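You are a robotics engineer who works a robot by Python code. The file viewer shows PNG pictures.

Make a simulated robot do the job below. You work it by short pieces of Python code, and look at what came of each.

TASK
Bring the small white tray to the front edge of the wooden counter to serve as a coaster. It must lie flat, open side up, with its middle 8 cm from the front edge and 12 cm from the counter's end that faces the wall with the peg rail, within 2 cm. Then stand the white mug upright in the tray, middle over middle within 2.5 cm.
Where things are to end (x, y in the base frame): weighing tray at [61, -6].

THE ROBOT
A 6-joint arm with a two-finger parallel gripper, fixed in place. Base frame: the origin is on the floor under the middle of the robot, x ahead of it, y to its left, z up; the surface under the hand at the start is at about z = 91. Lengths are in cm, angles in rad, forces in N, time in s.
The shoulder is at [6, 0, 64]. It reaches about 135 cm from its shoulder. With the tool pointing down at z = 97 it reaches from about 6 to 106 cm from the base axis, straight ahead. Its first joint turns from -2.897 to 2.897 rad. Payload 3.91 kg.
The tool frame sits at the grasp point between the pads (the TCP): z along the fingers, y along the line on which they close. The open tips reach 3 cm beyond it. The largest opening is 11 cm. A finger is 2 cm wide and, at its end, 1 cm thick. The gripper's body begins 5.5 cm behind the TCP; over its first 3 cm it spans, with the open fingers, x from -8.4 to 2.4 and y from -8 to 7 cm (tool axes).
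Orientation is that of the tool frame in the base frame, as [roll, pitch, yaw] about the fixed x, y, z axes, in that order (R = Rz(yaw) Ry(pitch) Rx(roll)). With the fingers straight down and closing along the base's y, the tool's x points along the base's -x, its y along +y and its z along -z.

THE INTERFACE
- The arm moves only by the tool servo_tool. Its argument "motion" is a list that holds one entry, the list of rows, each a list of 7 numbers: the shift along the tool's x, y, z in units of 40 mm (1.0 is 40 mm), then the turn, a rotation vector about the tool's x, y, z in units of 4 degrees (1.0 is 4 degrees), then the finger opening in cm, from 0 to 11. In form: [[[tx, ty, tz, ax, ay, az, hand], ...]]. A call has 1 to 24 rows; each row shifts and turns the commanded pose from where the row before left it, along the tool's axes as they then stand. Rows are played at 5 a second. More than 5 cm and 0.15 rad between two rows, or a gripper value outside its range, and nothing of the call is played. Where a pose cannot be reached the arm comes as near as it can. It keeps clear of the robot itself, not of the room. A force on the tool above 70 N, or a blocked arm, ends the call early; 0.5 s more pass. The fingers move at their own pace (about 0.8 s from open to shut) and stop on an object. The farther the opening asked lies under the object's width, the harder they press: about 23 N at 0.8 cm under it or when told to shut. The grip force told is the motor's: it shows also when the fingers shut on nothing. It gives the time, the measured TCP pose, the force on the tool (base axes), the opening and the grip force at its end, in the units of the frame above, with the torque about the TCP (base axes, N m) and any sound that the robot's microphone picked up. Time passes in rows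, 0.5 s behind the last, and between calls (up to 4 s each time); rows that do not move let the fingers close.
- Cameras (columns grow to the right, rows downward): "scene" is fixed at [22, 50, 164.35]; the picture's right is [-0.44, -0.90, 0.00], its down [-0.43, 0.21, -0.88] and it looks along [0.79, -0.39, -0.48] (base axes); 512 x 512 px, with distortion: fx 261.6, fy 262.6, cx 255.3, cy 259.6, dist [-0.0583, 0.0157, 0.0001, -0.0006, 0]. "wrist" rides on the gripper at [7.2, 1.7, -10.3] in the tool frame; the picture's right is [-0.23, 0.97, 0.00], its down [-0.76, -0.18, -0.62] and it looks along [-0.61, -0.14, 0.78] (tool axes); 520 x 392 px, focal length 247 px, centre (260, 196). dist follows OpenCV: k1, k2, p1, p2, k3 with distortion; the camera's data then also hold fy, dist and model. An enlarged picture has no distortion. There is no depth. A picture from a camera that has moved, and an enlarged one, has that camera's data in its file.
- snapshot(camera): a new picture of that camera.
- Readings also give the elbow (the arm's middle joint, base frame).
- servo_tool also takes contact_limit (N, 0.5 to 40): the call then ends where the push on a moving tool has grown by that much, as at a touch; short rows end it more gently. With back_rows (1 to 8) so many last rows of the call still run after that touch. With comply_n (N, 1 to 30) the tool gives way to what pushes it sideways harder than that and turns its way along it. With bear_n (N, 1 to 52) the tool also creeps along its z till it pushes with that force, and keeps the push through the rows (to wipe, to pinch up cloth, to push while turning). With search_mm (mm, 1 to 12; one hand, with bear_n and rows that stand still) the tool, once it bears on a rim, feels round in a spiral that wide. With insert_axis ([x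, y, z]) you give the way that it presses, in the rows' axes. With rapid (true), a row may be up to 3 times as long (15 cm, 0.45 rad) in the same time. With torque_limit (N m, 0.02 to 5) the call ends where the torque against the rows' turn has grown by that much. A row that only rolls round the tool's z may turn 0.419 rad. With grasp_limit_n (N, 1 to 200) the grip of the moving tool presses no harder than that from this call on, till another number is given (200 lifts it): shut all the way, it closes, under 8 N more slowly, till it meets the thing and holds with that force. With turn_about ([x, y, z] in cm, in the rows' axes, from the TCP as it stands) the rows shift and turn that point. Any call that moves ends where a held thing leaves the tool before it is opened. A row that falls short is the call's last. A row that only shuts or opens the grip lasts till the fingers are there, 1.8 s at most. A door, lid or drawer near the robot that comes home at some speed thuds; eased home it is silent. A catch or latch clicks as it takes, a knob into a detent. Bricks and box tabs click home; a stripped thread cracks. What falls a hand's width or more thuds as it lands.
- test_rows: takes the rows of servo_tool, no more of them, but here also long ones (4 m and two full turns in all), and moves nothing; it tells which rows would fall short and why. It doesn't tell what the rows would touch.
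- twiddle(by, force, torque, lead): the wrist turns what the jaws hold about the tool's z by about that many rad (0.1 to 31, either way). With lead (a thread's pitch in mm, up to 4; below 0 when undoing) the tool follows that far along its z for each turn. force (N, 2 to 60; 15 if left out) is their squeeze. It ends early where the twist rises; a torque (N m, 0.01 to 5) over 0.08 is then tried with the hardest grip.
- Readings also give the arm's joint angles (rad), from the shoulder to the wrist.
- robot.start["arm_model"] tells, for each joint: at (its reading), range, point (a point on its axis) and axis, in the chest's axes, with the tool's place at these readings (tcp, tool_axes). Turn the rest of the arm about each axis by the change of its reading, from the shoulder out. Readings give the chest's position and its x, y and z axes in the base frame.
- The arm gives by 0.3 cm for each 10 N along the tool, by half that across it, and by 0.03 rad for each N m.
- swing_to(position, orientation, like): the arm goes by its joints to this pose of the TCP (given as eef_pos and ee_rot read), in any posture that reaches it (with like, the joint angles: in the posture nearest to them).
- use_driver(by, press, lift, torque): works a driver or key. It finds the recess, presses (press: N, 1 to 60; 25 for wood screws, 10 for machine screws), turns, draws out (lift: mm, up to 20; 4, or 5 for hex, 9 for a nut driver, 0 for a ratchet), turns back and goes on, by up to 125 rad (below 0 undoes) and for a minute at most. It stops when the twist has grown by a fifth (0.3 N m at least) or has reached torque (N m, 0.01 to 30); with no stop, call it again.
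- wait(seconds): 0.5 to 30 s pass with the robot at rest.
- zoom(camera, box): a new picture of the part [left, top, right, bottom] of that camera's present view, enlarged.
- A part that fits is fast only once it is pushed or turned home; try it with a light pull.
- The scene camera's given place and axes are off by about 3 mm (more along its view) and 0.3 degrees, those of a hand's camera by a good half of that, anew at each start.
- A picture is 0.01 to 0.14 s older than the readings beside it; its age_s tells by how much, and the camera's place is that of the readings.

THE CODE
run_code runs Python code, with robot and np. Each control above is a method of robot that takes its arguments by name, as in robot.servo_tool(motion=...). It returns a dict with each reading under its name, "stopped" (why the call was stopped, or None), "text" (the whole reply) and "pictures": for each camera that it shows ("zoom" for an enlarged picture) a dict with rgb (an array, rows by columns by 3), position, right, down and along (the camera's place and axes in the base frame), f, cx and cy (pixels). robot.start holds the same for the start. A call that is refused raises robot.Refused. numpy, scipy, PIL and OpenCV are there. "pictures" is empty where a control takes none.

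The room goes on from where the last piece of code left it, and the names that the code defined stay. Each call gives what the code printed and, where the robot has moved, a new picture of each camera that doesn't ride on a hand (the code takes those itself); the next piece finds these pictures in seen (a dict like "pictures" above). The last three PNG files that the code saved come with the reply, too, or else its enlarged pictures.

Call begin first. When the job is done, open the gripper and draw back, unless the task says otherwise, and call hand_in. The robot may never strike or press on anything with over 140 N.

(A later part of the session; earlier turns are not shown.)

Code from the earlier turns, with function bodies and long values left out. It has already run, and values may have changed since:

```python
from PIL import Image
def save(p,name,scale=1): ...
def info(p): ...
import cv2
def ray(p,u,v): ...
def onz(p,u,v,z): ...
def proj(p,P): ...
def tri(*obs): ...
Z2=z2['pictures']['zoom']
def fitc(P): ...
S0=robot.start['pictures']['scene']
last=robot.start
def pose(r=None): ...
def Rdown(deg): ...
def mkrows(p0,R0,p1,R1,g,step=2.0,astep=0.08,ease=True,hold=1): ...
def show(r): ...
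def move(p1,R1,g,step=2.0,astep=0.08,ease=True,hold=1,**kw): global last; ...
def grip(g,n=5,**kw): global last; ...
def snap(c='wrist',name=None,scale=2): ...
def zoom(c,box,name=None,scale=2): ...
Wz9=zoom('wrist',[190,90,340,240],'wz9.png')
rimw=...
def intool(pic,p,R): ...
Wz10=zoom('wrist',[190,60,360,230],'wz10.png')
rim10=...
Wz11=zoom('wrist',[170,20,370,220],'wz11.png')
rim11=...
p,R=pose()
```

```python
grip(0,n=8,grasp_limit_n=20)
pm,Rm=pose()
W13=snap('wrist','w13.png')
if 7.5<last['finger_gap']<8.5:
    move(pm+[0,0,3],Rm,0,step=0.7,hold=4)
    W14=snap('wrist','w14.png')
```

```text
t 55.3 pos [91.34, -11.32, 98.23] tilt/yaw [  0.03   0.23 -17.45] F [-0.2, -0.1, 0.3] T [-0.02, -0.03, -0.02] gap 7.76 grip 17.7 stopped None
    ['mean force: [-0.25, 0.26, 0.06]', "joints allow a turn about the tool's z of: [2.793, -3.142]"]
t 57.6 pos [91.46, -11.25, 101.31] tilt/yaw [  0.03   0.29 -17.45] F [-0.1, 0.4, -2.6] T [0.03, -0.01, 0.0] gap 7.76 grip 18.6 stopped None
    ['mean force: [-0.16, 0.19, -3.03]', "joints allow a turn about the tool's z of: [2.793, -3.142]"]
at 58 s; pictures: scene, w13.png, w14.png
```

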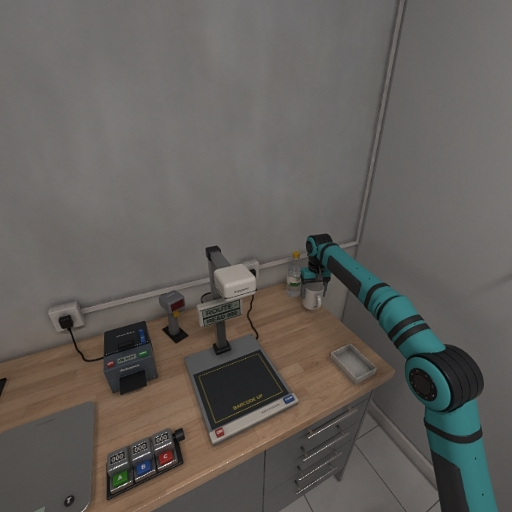

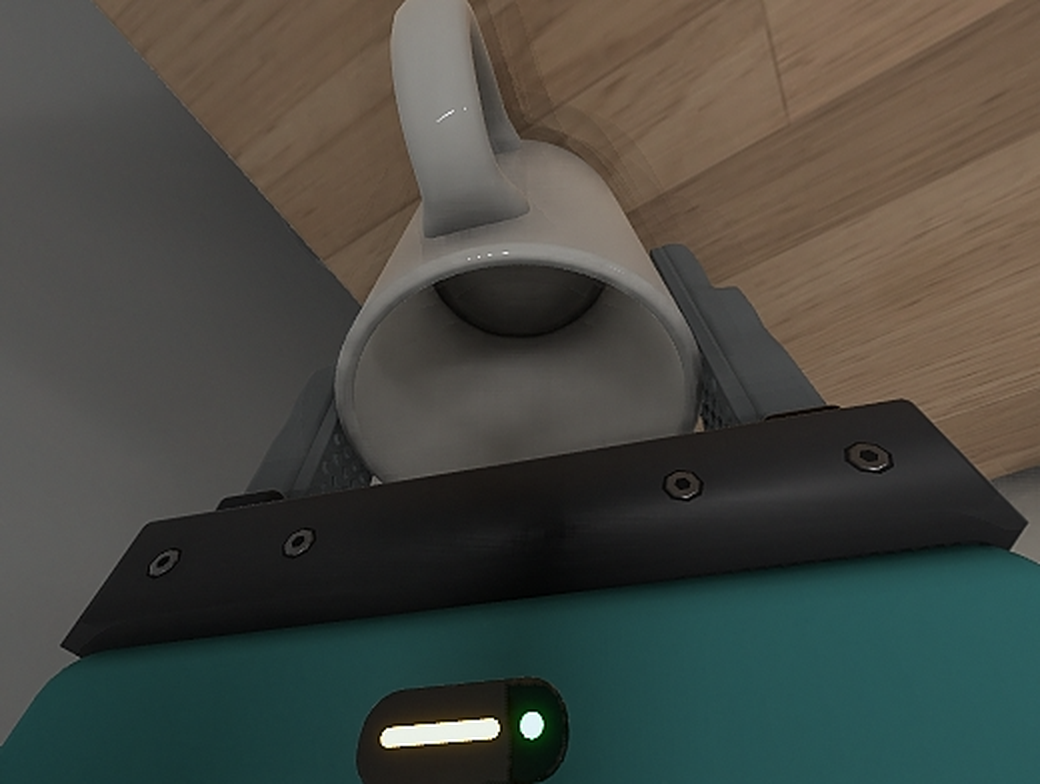

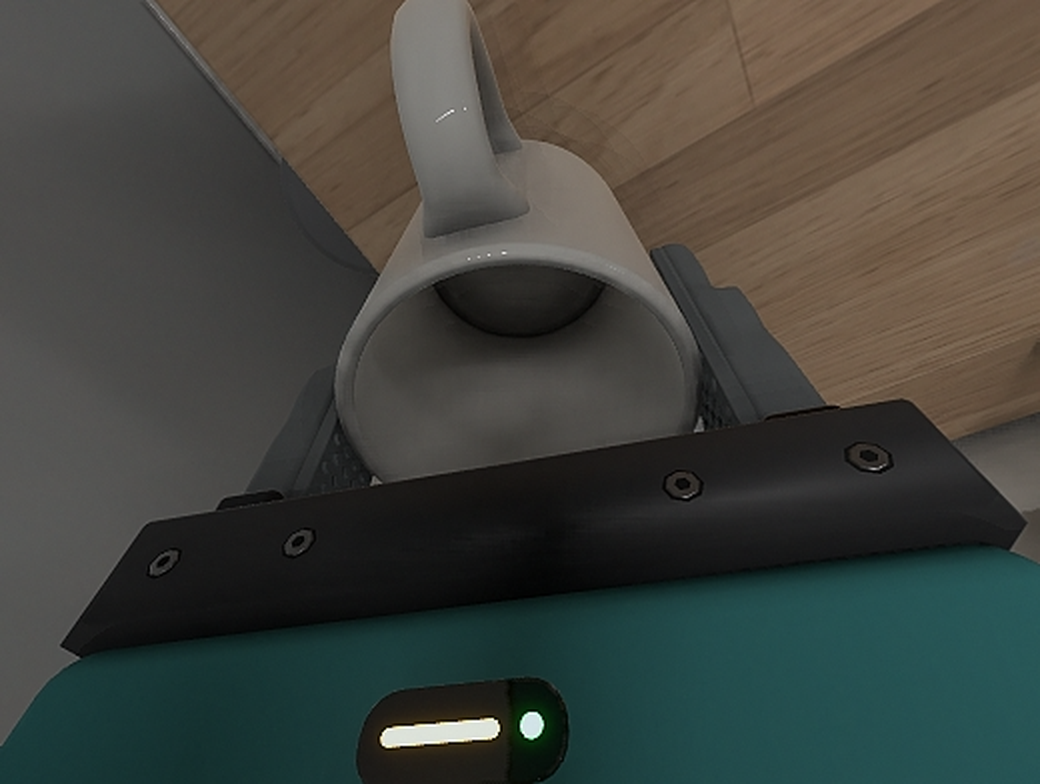

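```python
move([77,-8,104],Rdown(-17),0,step=1.5,hold=1)
move([74,-6,104],Rdown(42),0,step=1.5,astep=0.07,hold=3)
pa,Ra=pose()
c=proj(S0,pa+[0,0,-3]);print(c)
Z10=zoom('scene',[c[0]-35,c[1]-35,c[0]+35,c[1]+35],'z10.png')
```

```text
t 60.6 pos [76.86, -8.1, 103.88] tilt/yaw [ -0.03  -0.29 -16.94] F [-0.1, -0.1, -1.9] T [0.0, 0.02, -0.02] gap 7.76 grip 18.1 stopped None
    ["joints allow a turn about the tool's z of: [2.793, -3.142]"]
t 64.7 pos [73.97, -6.04, 104.06] tilt/yaw [ 0.09 -0.11 41.97] F [0.6, 0.0, -2.7] T [-0.04, -0.03, 0.02] gap 7.76 grip 18.4 stopped None
    ['mean force: [0.05, -0.15, -3.21]', "joints allow a turn about the tool's z of: [3.84, -2.094]"]
[331.38 320.04]
at 65 s; pictures: scene, z10.png
```

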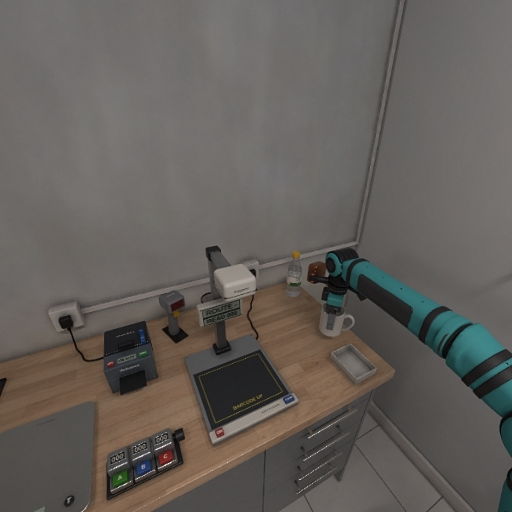

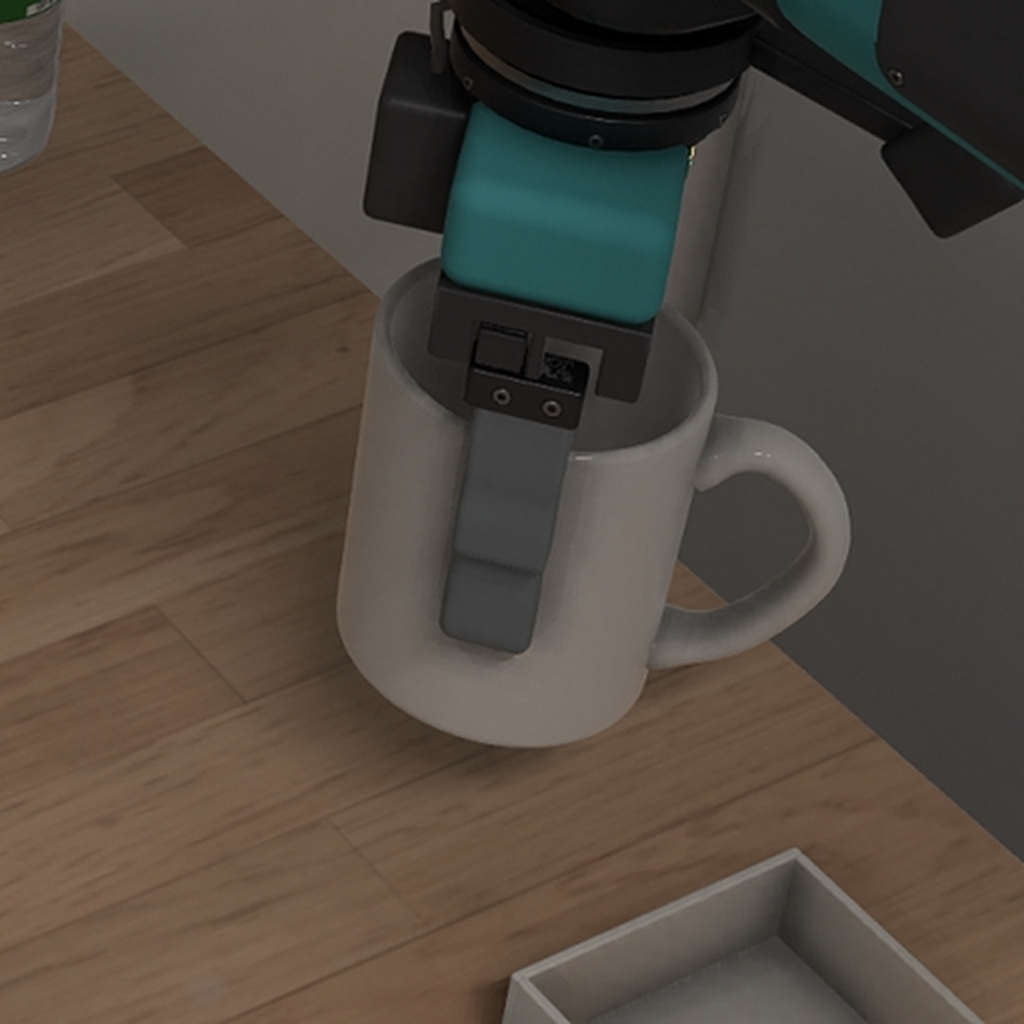

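```python
C=intool(Z10,pa,Ra)
zb=98.23-90.9
for uv in [(655,668),(720,657),(770,638),(820,598),(845,560),(851,525),(647,680),(337,610),(372,335),(718,385)]:
    o,d=ray(C,uv[0]/2,uv[1]/2);P=o+d*(0-o[1])/d[1]
    print(uv,'x',round(P[0],2),'height above base',round(zb-P[2],2))
move([68,-6,104],Rdown(0),0,step=1.5,astep=0.07,hold=1)
move([62.4,-5.95,103],Rdown(0),0,step=1.0,hold=3)
W15=snap('wrist','w15.png')
Z11=zoom('scene',[315,310,395,390],'z11.png')
```

```text
(655, 668) x 4.07 height above base 0.42
(720, 657) x 5.5 height above base 1.3
(770, 638) x 6.52 height above base 2.29
(820, 598) x 7.41 height above base 3.9
(845, 560) x 7.76 height above base 5.23
(851, 525) x 7.7 height above base 6.32
(647, 680) x 3.95 height above base -0.02
(337, 610) x -3.74 height above base -0.37
(372, 335) x -3.95 height above base 8.57
(718, 385) x 4.12 height above base 9.49
t 67.7 pos [68.06, -5.98, 103.95] tilt/yaw [0.21 0.23 0.38] F [-0.3, 0.8, -2.7] T [0.01, -0.02, 0.03] gap 7.76 grip 18.0 stopped None
    ["joints allow a turn about the tool's z of: [2.967, -2.793]"]
t 69.9 pos [62.5, -5.89, 102.97] tilt/yaw [-0.15 -0.29 -0.03] F [-0.9, -0.4, -2.7] T [-0.03, -0.04, 0.0] gap 7.76 grip 18.9 stopped None
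    ['mean force: [0.18, -0.18, -3.06]', "joints allow a turn about the tool's z of: [2.967, -2.793]"]
at 70 s; pictures: scene, w15.png, z11.png
```

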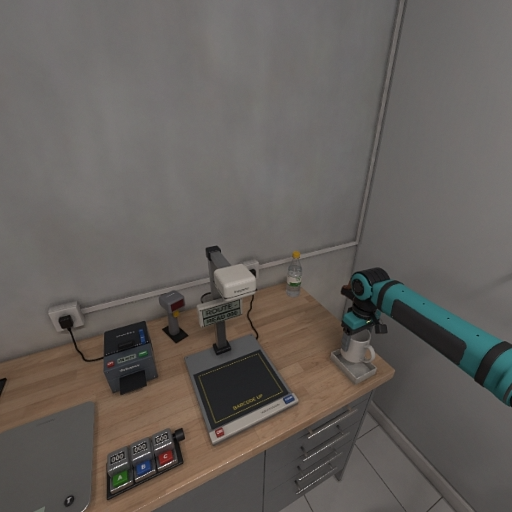

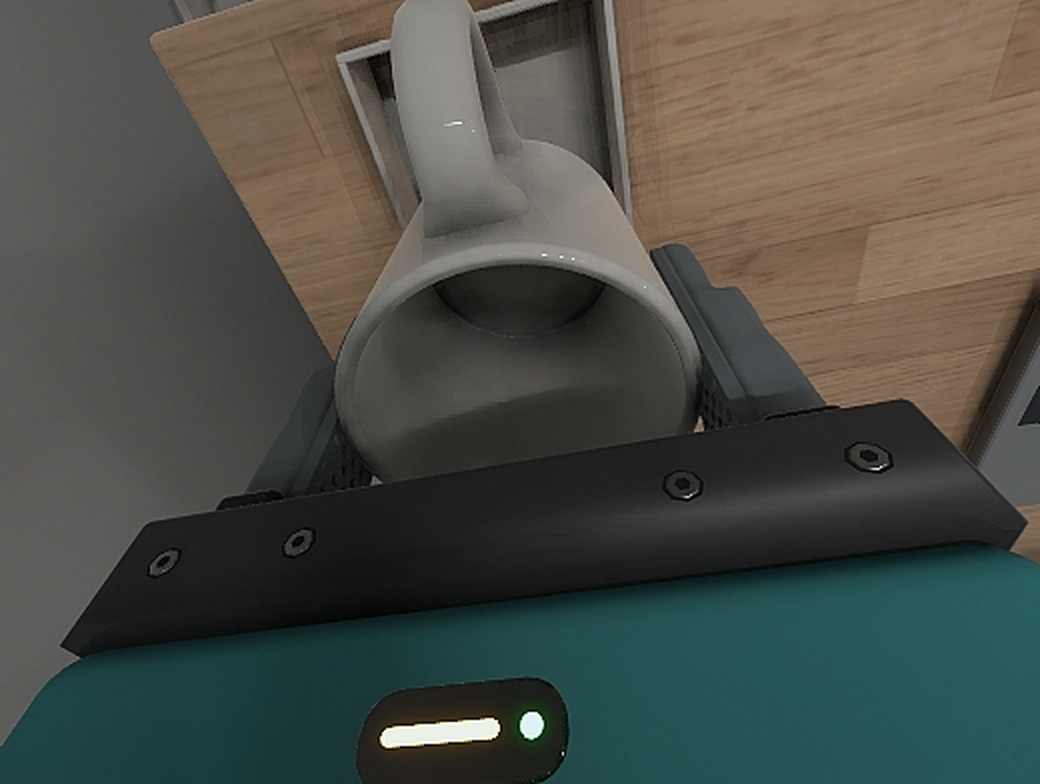

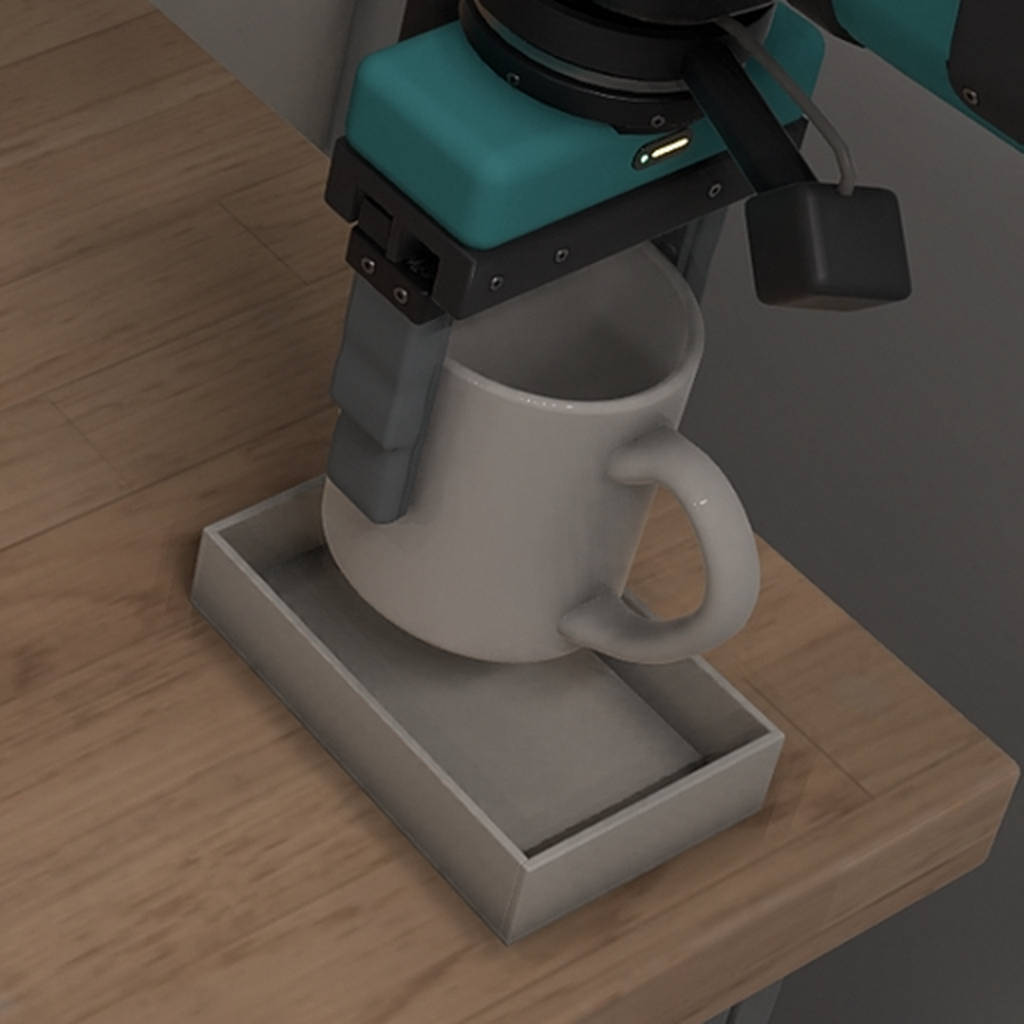

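```python
def rel(dx,dy,dz,g=0,n=1,hold=3,**kw):
    global last
    p,R=pose()
    d=R.inv().apply([dx,dy,dz])/4/n
    last=robot.servo_tool(motion=[[[float(d[0]),float(d[1]),float(d[2]),0,0,0,g]]*n+[[0,0,0,0,0,0,g]]*hold],**kw);show(last)
rel(0,-0.1,-1.2,n=4,contact_limit=3)
pb,Rb=pose()
Wz16=zoom('wrist',[150,0,370,220],'wz16.png')
Z12=zoom('scene',[325,330,385,390],'z12.png')
```

```text
t 71.5 pos [62.37, -5.98, 101.85] tilt/yaw [-0.15 -0.29 -0.03] F [-0.2, 0.4, -3.2] T [-0.03, -0.02, 0.0] gap 7.76 grip 18.4 stopped None
    ['mean force: [-0.12, -0.04, -3.05]', "joints allow a turn about the tool's z of: [2.967, -2.793]"]
at 72 s; pictures: scene, wz16.png, z12.png
```

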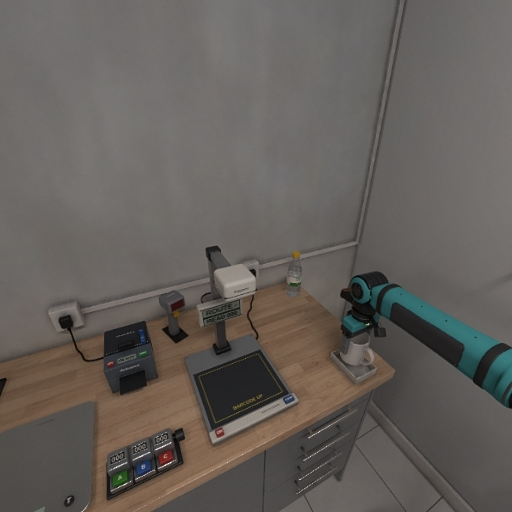

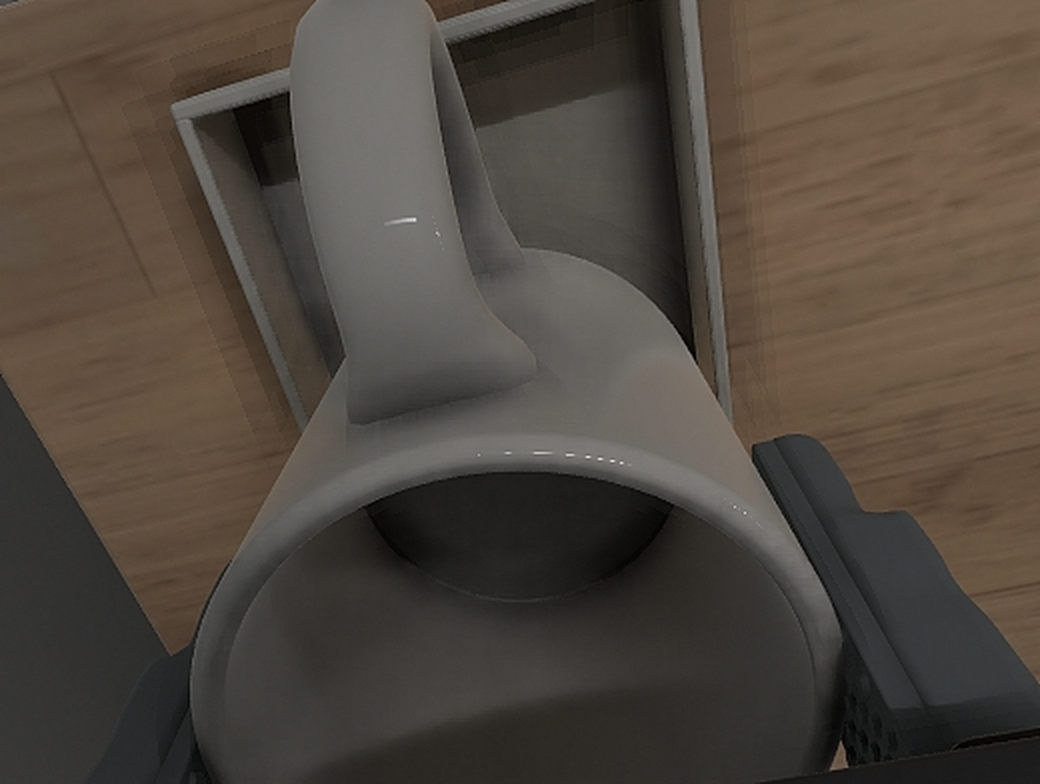

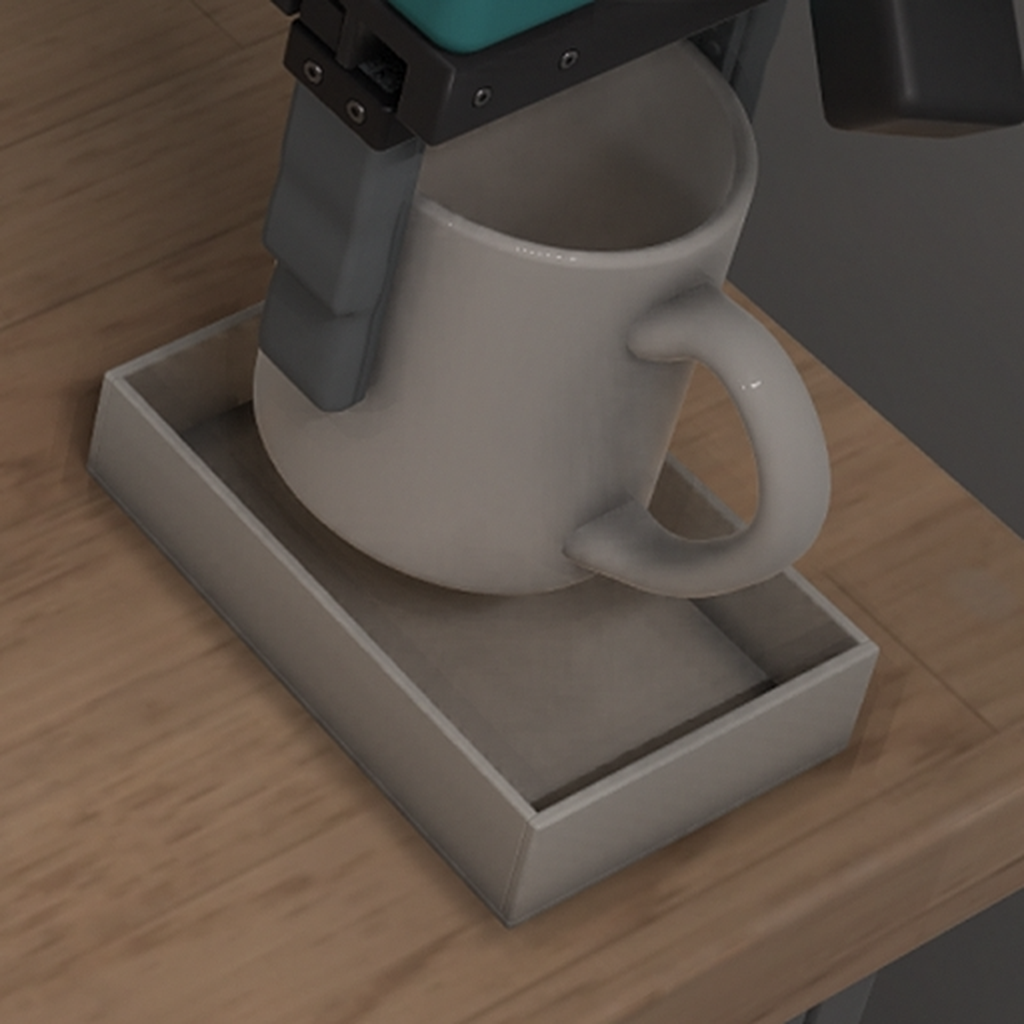

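```python
for n,uv in dict(Lin1=(192,121),Lin2=(307,412),Lout1=(170,105),Lout2=(300,428),Rin1=(680,2),Rin2=(719,395),Rout1=(695,2),Rout2=(732,415),Fin=(450,43)).items():
    print(n,onz(Wz16,uv[0]/2,uv[1]/2,93.9))
ztop=pb[2]+(100.2-98.23)
r16=[(190,690),(200,620),(240,550),(310,488),(400,450),(520,433),(630,447),(720,488),(790,548),(830,615),(843,690),(835,760),(205,765)]
print(fitc(np.array([onz(Wz16,u/2,v/2,ztop) for u,v in r16])))
b16=[(525,248),(570,254),(620,277),(660,308),(685,342)]
print([onz(Wz16,u/2,v/2,pb[2]-7.33+0.3) for u,v in b16])
```

```text
Lin1 [ 55.62 -10.06  93.9 ]
Lin2 [ 60.83 -10.05  93.9 ]
Lout1 [ 55.32 -10.32  93.9 ]
Lout2 [ 61.12 -10.32  93.9 ]
Rin1 [55.94 -1.73 93.9 ]
Rin2 [62.43 -1.7  93.9 ]
Rout1 [55.99 -1.5  93.9 ]
Rout2 [62.91 -1.48 93.9 ]
Fin [55.6  -5.46 93.9 ]
(array([62.19, -5.85]), np.float64(3.903841497850752), np.float64(0.017613047664703764))
[array([58.67, -4.91, 94.82]), array([58.94, -4.16, 94.82]), array([59.52, -3.36, 94.82]), array([60.2 , -2.73, 94.82]), array([60.91, -2.36, 94.82])]
at 72 s; pictures: none, as the robot has not moved
```

```python
rel(0.2,-0.02,0,n=1,hold=2)
rel(0,0,-2.3,n=12,contact_limit=2.5)
Wz17=zoom('wrist',[150,0,370,220],'wz17.png')
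Z13=zoom('scene',[325,330,385,390],'z13.png')
```

```text
t 72.2 pos [62.64, -6.1, 101.73] tilt/yaw [-0.15 -0.29 -0.03] F [-0.2, -0.1, -4.2] T [-0.01, 0.0, 0.02] gap 7.76 grip 18.3 stopped None
    ['mean force: [0.14, 0.17, -2.84]', "joints allow a turn about the tool's z of: [2.967, -2.793]"]
t 75.4 pos [62.55, -6.07, 99.53] tilt/yaw [-0.15 -0.29 -0.03] F [0.1, 0.0, -3.6] T [0.0, -0.02, 0.02] gap 7.76 grip 18.6 stopped None
    ['mean force: [-0.13, -0.11, -2.69]', "joints allow a turn about the tool's z of: [2.967, -2.793]"]
at 75 s; pictures: scene, wz17.png, z13.png
```

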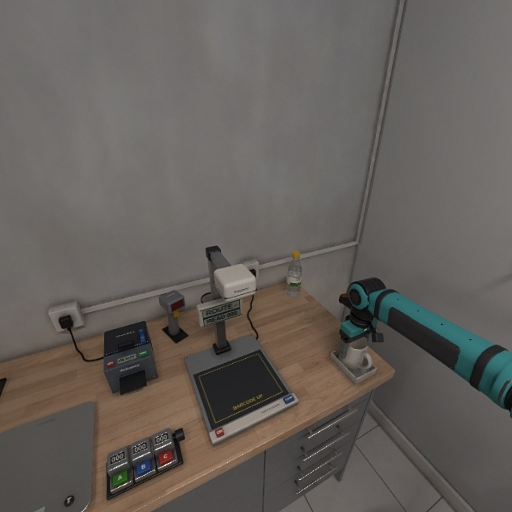

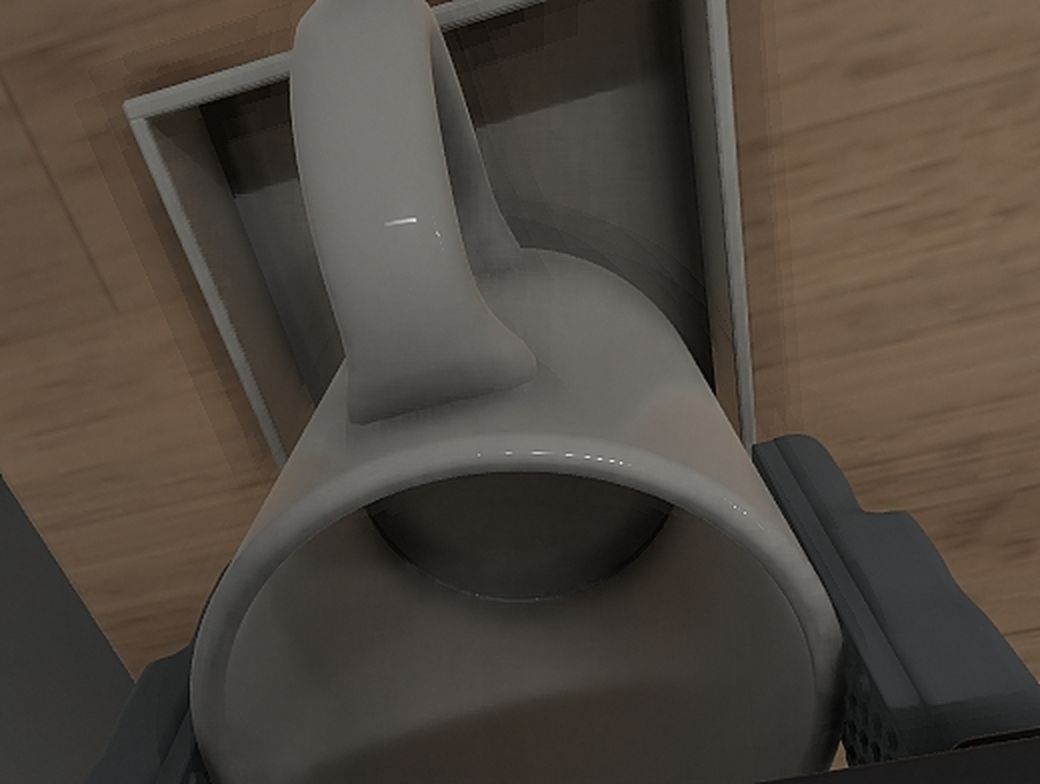

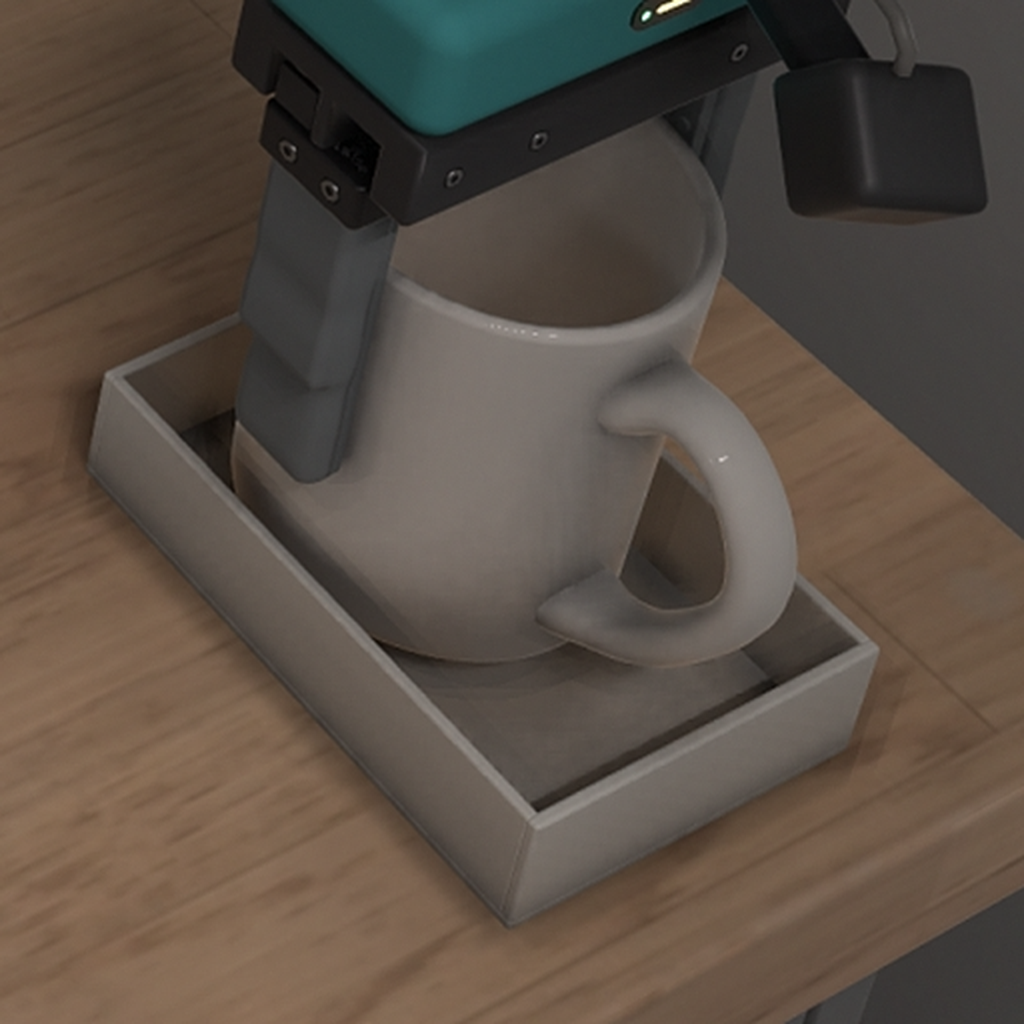

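```python
rel(0,0,-1.35,n=12,contact_limit=3.5)
last=robot.wait(seconds=1);show(last)
Z14=zoom('scene',[325,330,385,390],'z14.png')
```

```text
t 78.2 pos [62.65, -6.06, 98.61] tilt/yaw [-0.15 -0.17 -0.03] F [0.4, 0.3, -2.6] T [0.01, -0.02, 0.01] gap 7.76 grip 18.3 stopped stopped in row 12: the force on the tool changed by as much as was asked; the commanded pose now lies on the row's line, as far along as the tool got
    ["joints allow a turn about the tool's z of: [2.967, -2.793]", "stopped in row 12: the force on the tool changed by as much as was asked; the commanded pose now lies on the row's line, as far along as the tool got"]
t 79.2 pos [62.65, -6.06, 98.61] tilt/yaw [-0.15 -0.17 -0.03] F [0.6, 0.7, -1.7] T [-0.01, 0.0, 0.04] gap 7.76 grip 18.4 stopped None
    ['mean force: [0.23, -0.26, -2.35]']
at 79 s; pictures: scene, z14.png
```

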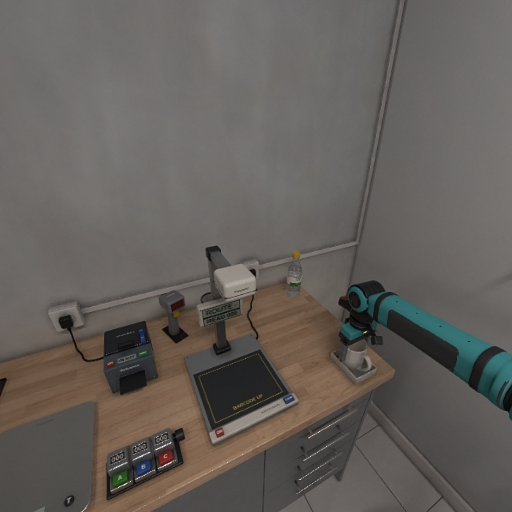

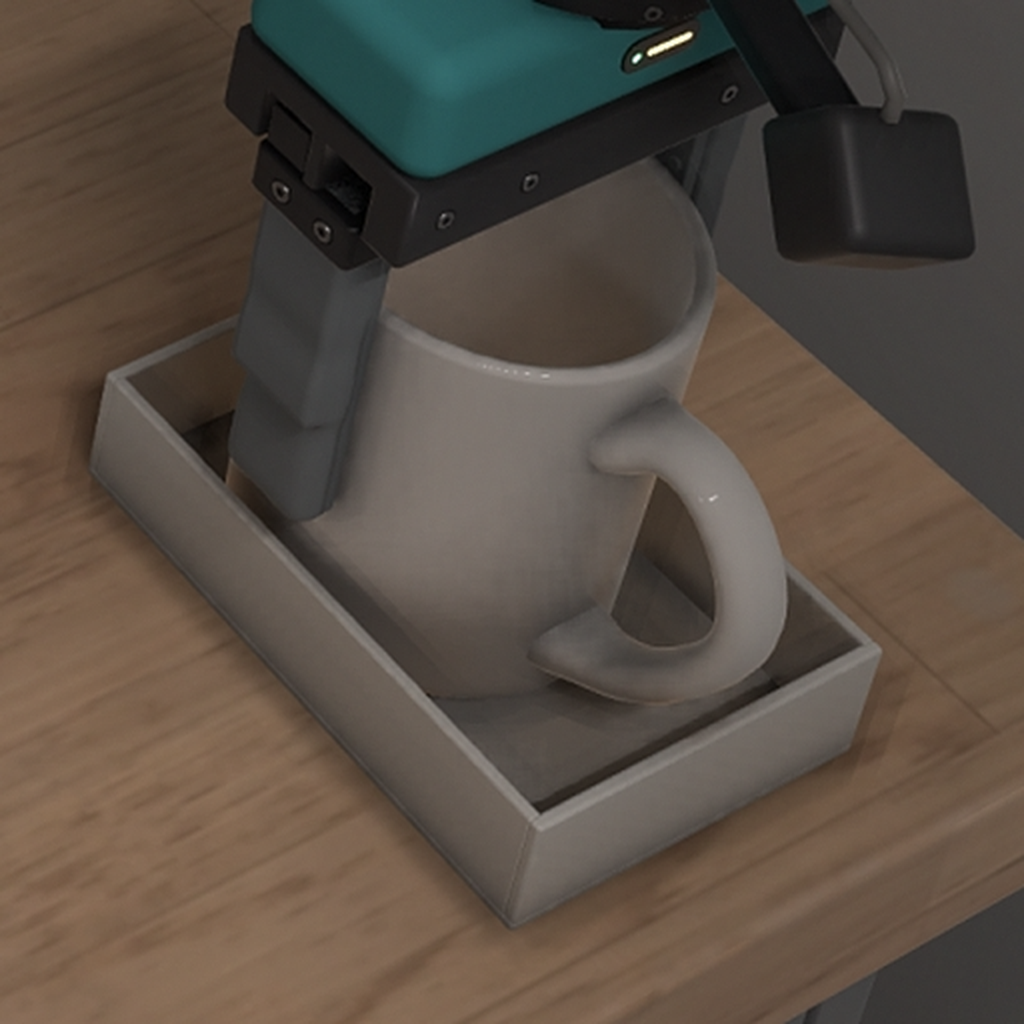

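```python
rel(0,0,-0.1,n=2,hold=4)
```

```text
t 80.5 pos [62.71, -6.15, 98.6] tilt/yaw [-0.15  0.06 -0.09] F [-0.7, 0.4, 0.4] T [-0.05, 0.11, -0.01] gap 7.76 grip 18.9 stopped None
    ['mean force: [-0.24, 0.04, -0.3]', "joints allow a turn about the tool's z of: [2.967, -2.793]"]
at 81 s; pictures: scene
```

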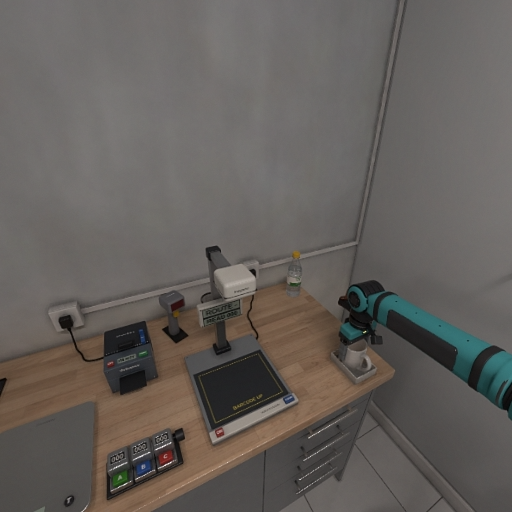

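```python
grip(11,n=6)
W18=snap('wrist','w18.png')
p,R=pose()
move([p[0],p[1],109],R,11,step=1.0,hold=2,contact_limit=5)
W19=snap('wrist','w19.png')
Z15=zoom('scene',[325,330,385,390],'z15.png')
```

```text
t 82.1 pos [62.63, -6.07, 98.53] tilt/yaw [-0.32 -0.46 -0.15] F [-0.8, 0.5, 0.0] T [0.01, -0.04, 0.04] gap 10.98 grip 0.1 stopped None
    ['mean force: [-0.12, 0.1, 0.04]', "joints allow a turn about the tool's z of: [2.967, -2.793]"]
t 87.0 pos [62.66, -6.07, 109.04] tilt/yaw [-0.32 -0.46 -0.15] F [0.9, -0.6, 0.5] T [0.01, 0.02, 0.03] gap 10.98 grip 0.0 stopped None
    ['mean force: [0.11, 0.02, 0.27]', "joints allow a turn about the tool's z of: [2.967, -2.793]"]
at 87 s; pictures: scene, w18.png, w19.png, z15.png
```

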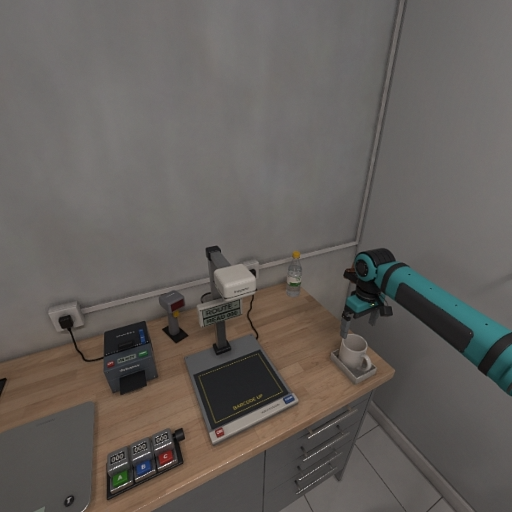

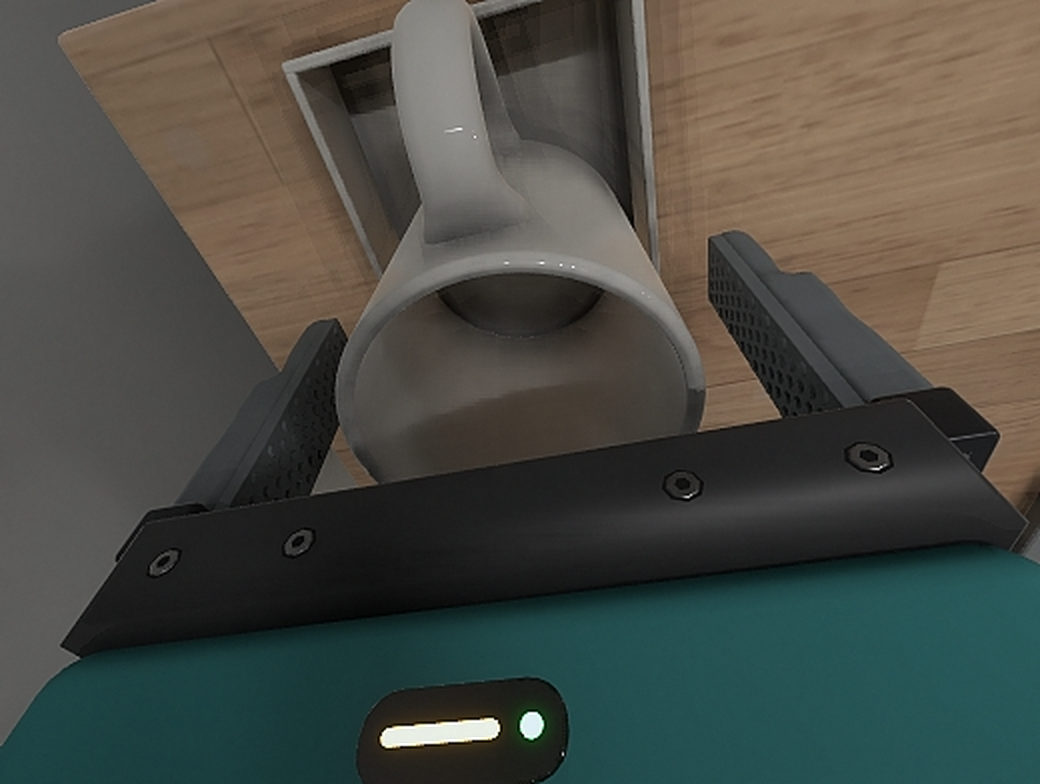

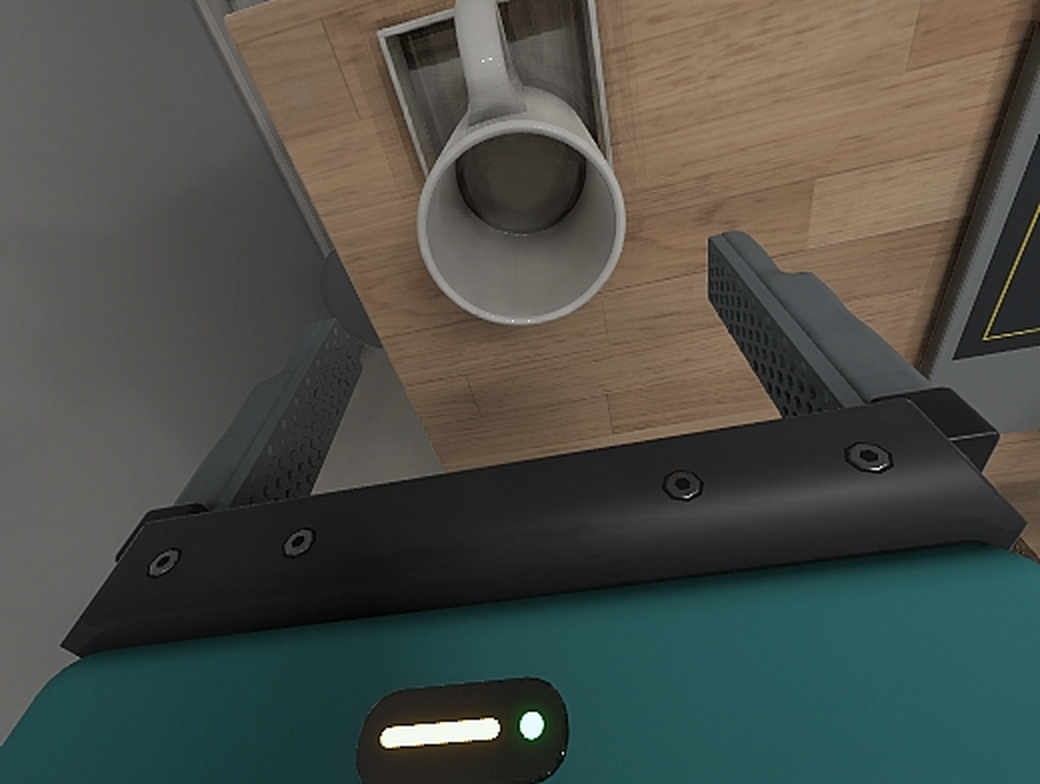

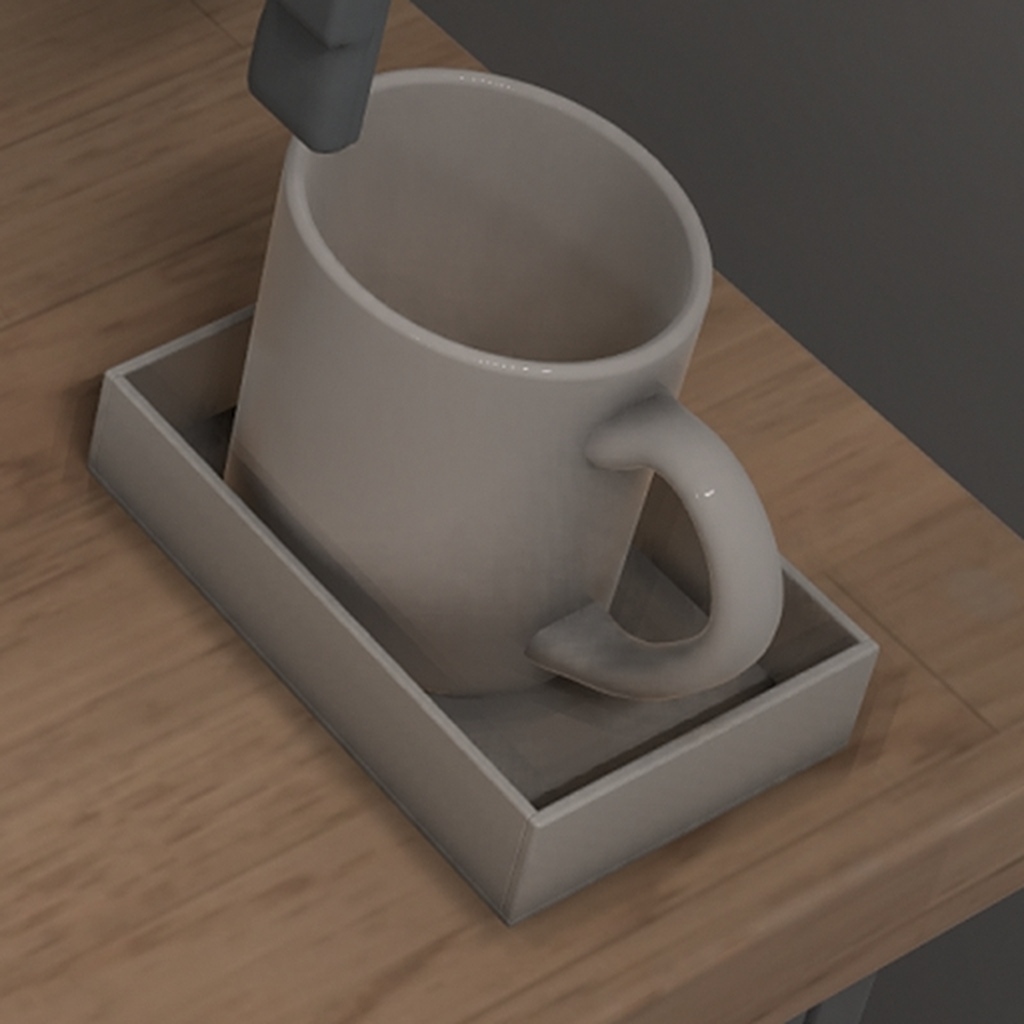

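```python
r19=[(418,225),(428,178),(462,138),(520,120),(575,135),(612,172),(627,220),(615,270),(575,310),(520,324),(468,310),(430,270)]
print('mug wrist',fitc(np.array([onz(W19,u/2,v/2,100.55) for u,v in r19])))
r15=[(285,185),(305,260),(370,325),(460,365),(560,381),(650,360),(700,310),(713,260),(685,190),(620,125),(530,82),(440,68)]
print('mug scene',fitc(np.array([onz(Z15,u/2,v/2,100.45) for u,v in r15])))
Pa,Pb_,Pc=[onz(Z15,u/2,v/2,93.75) for u,v in [(105,374),(536,828),(879,647)]]
print('tray',Pa,Pb_,Pc,'centre',(Pa+Pc)/2)
print('wrist: tray corner',onz(W19,377/2,30/2,93.9),'counter corner',onz(W19,223/2,15/2,90.9))
move([58,-10,122],Rdown(0),11,step=2.5,hold=2)
last=robot.wait(seconds=2);show(last)
W20=snap('wrist','w20.png')
Z16=zoom('scene',[180,220,410,450],'z16.png')
S1=snap('scene')
d=np.abs(cv2.GaussianBlur(S1['rgb'],(3,3),0).astype(int)-cv2.GaussianBlur(S0['rgb'],(3,3),0).astype(int)).max(2)
Image.fromarray(np.clip(d*4,0,255).astype(np.uint8)).save('diff.png')
```

```text
mug wrist (array([62.46, -6.  ]), np.float64(3.9791713856081943), np.float64(0.022029820694401))
mug scene (array([62.5 , -6.08]), np.float64(4.1223899541405755), np.float64(0.09260212055537886))
tray [67.08 -1.43 93.75] [55.07 -1.43 93.75] [ 55.08 -10.48  93.75] centre [61.08 -5.96 93.75]
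wrist: tray corner [ 55.15 -10.44  93.9 ] counter corner [ 52.98 -17.77  90.9 ]
t 89.2 pos [58.24, -10.01, 122.01] tilt/yaw [ 0.03  0.06 -0.15] F [0.1, -0.8, -0.3] T [0.01, -0.03, 0.04] gap 10.98 grip 0.0 stopped None
    ['mean force: [0.27, -0.2, 0.38]', "joints allow a turn about the tool's z of: [2.793, -2.443]"]
t 91.2 pos [58.23, -10.0, 122.01] tilt/yaw [ 0.03  0.06 -0.15] F [0.1, -0.3, 0.3] T [0.02, -0.01, 0.03] gap 10.98 grip 0.0 stopped None
    ['mean force: [0.08, 0.08, -0.22]']
at 91 s; pictures: scene, w20.png, z16.png, diff.png
```

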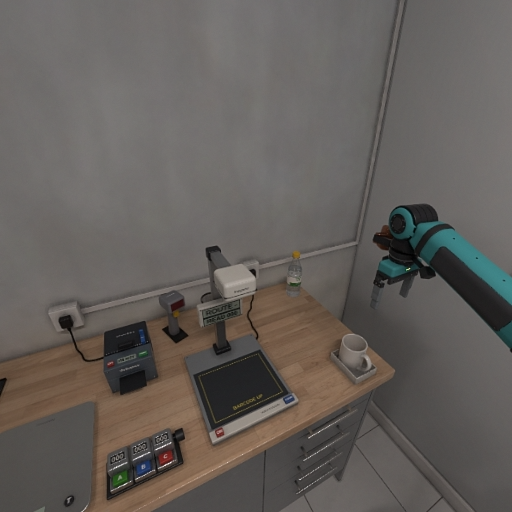

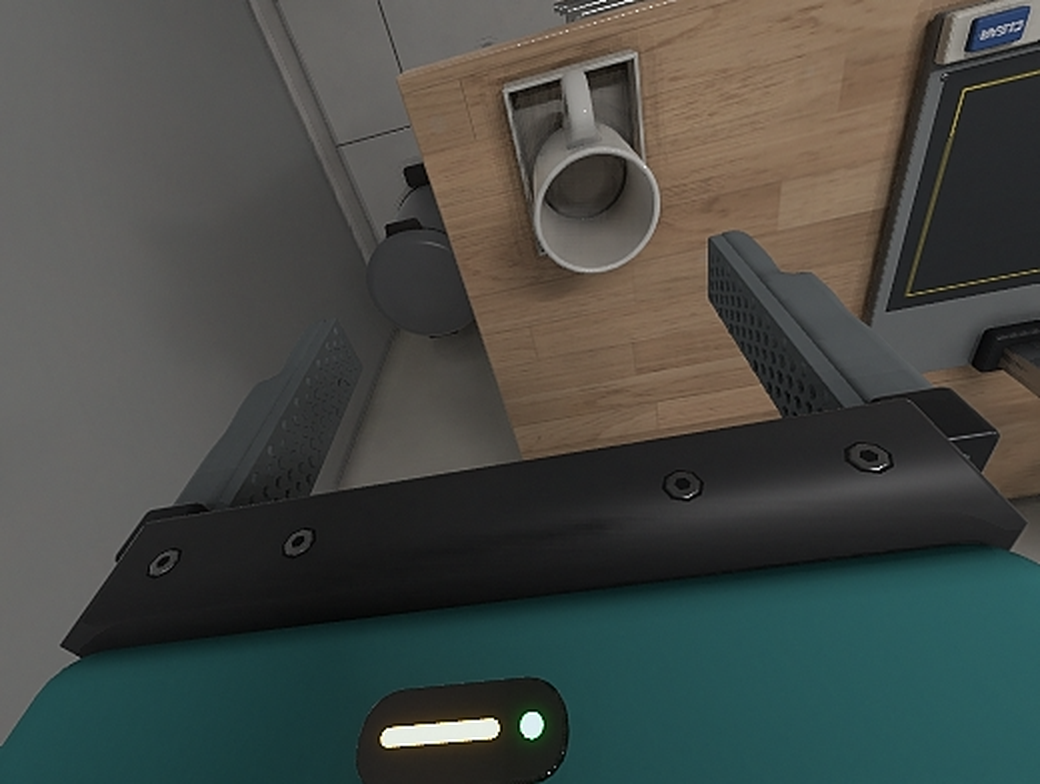

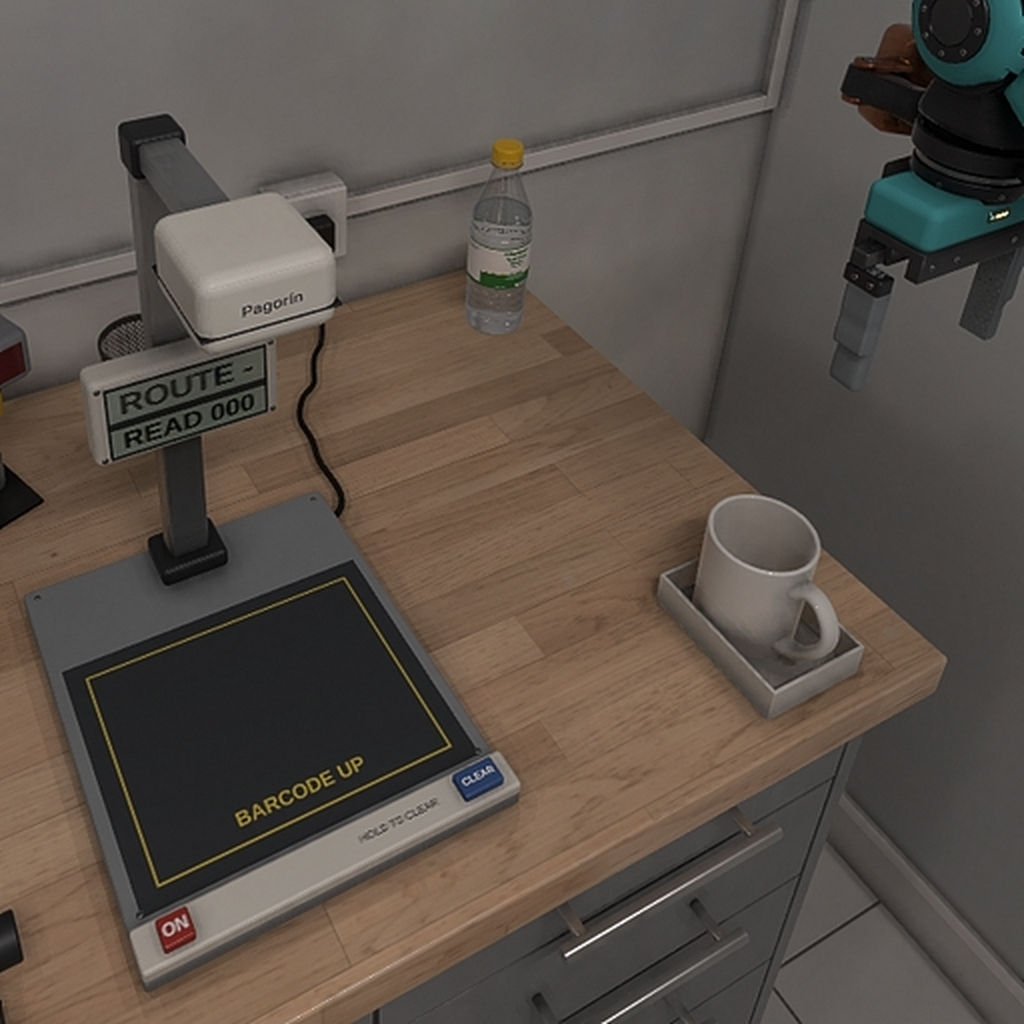

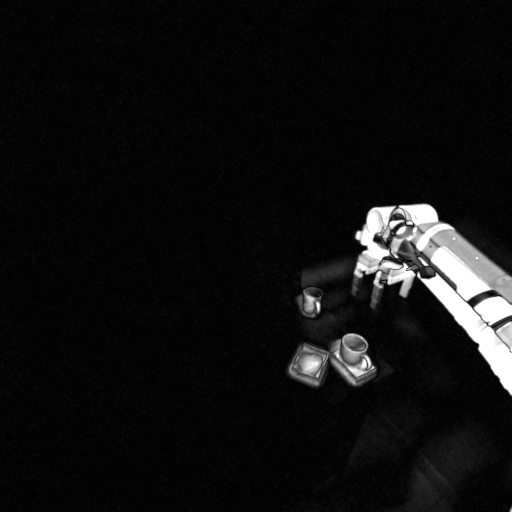

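Request:
hand_in()

```text
Handed in.
```

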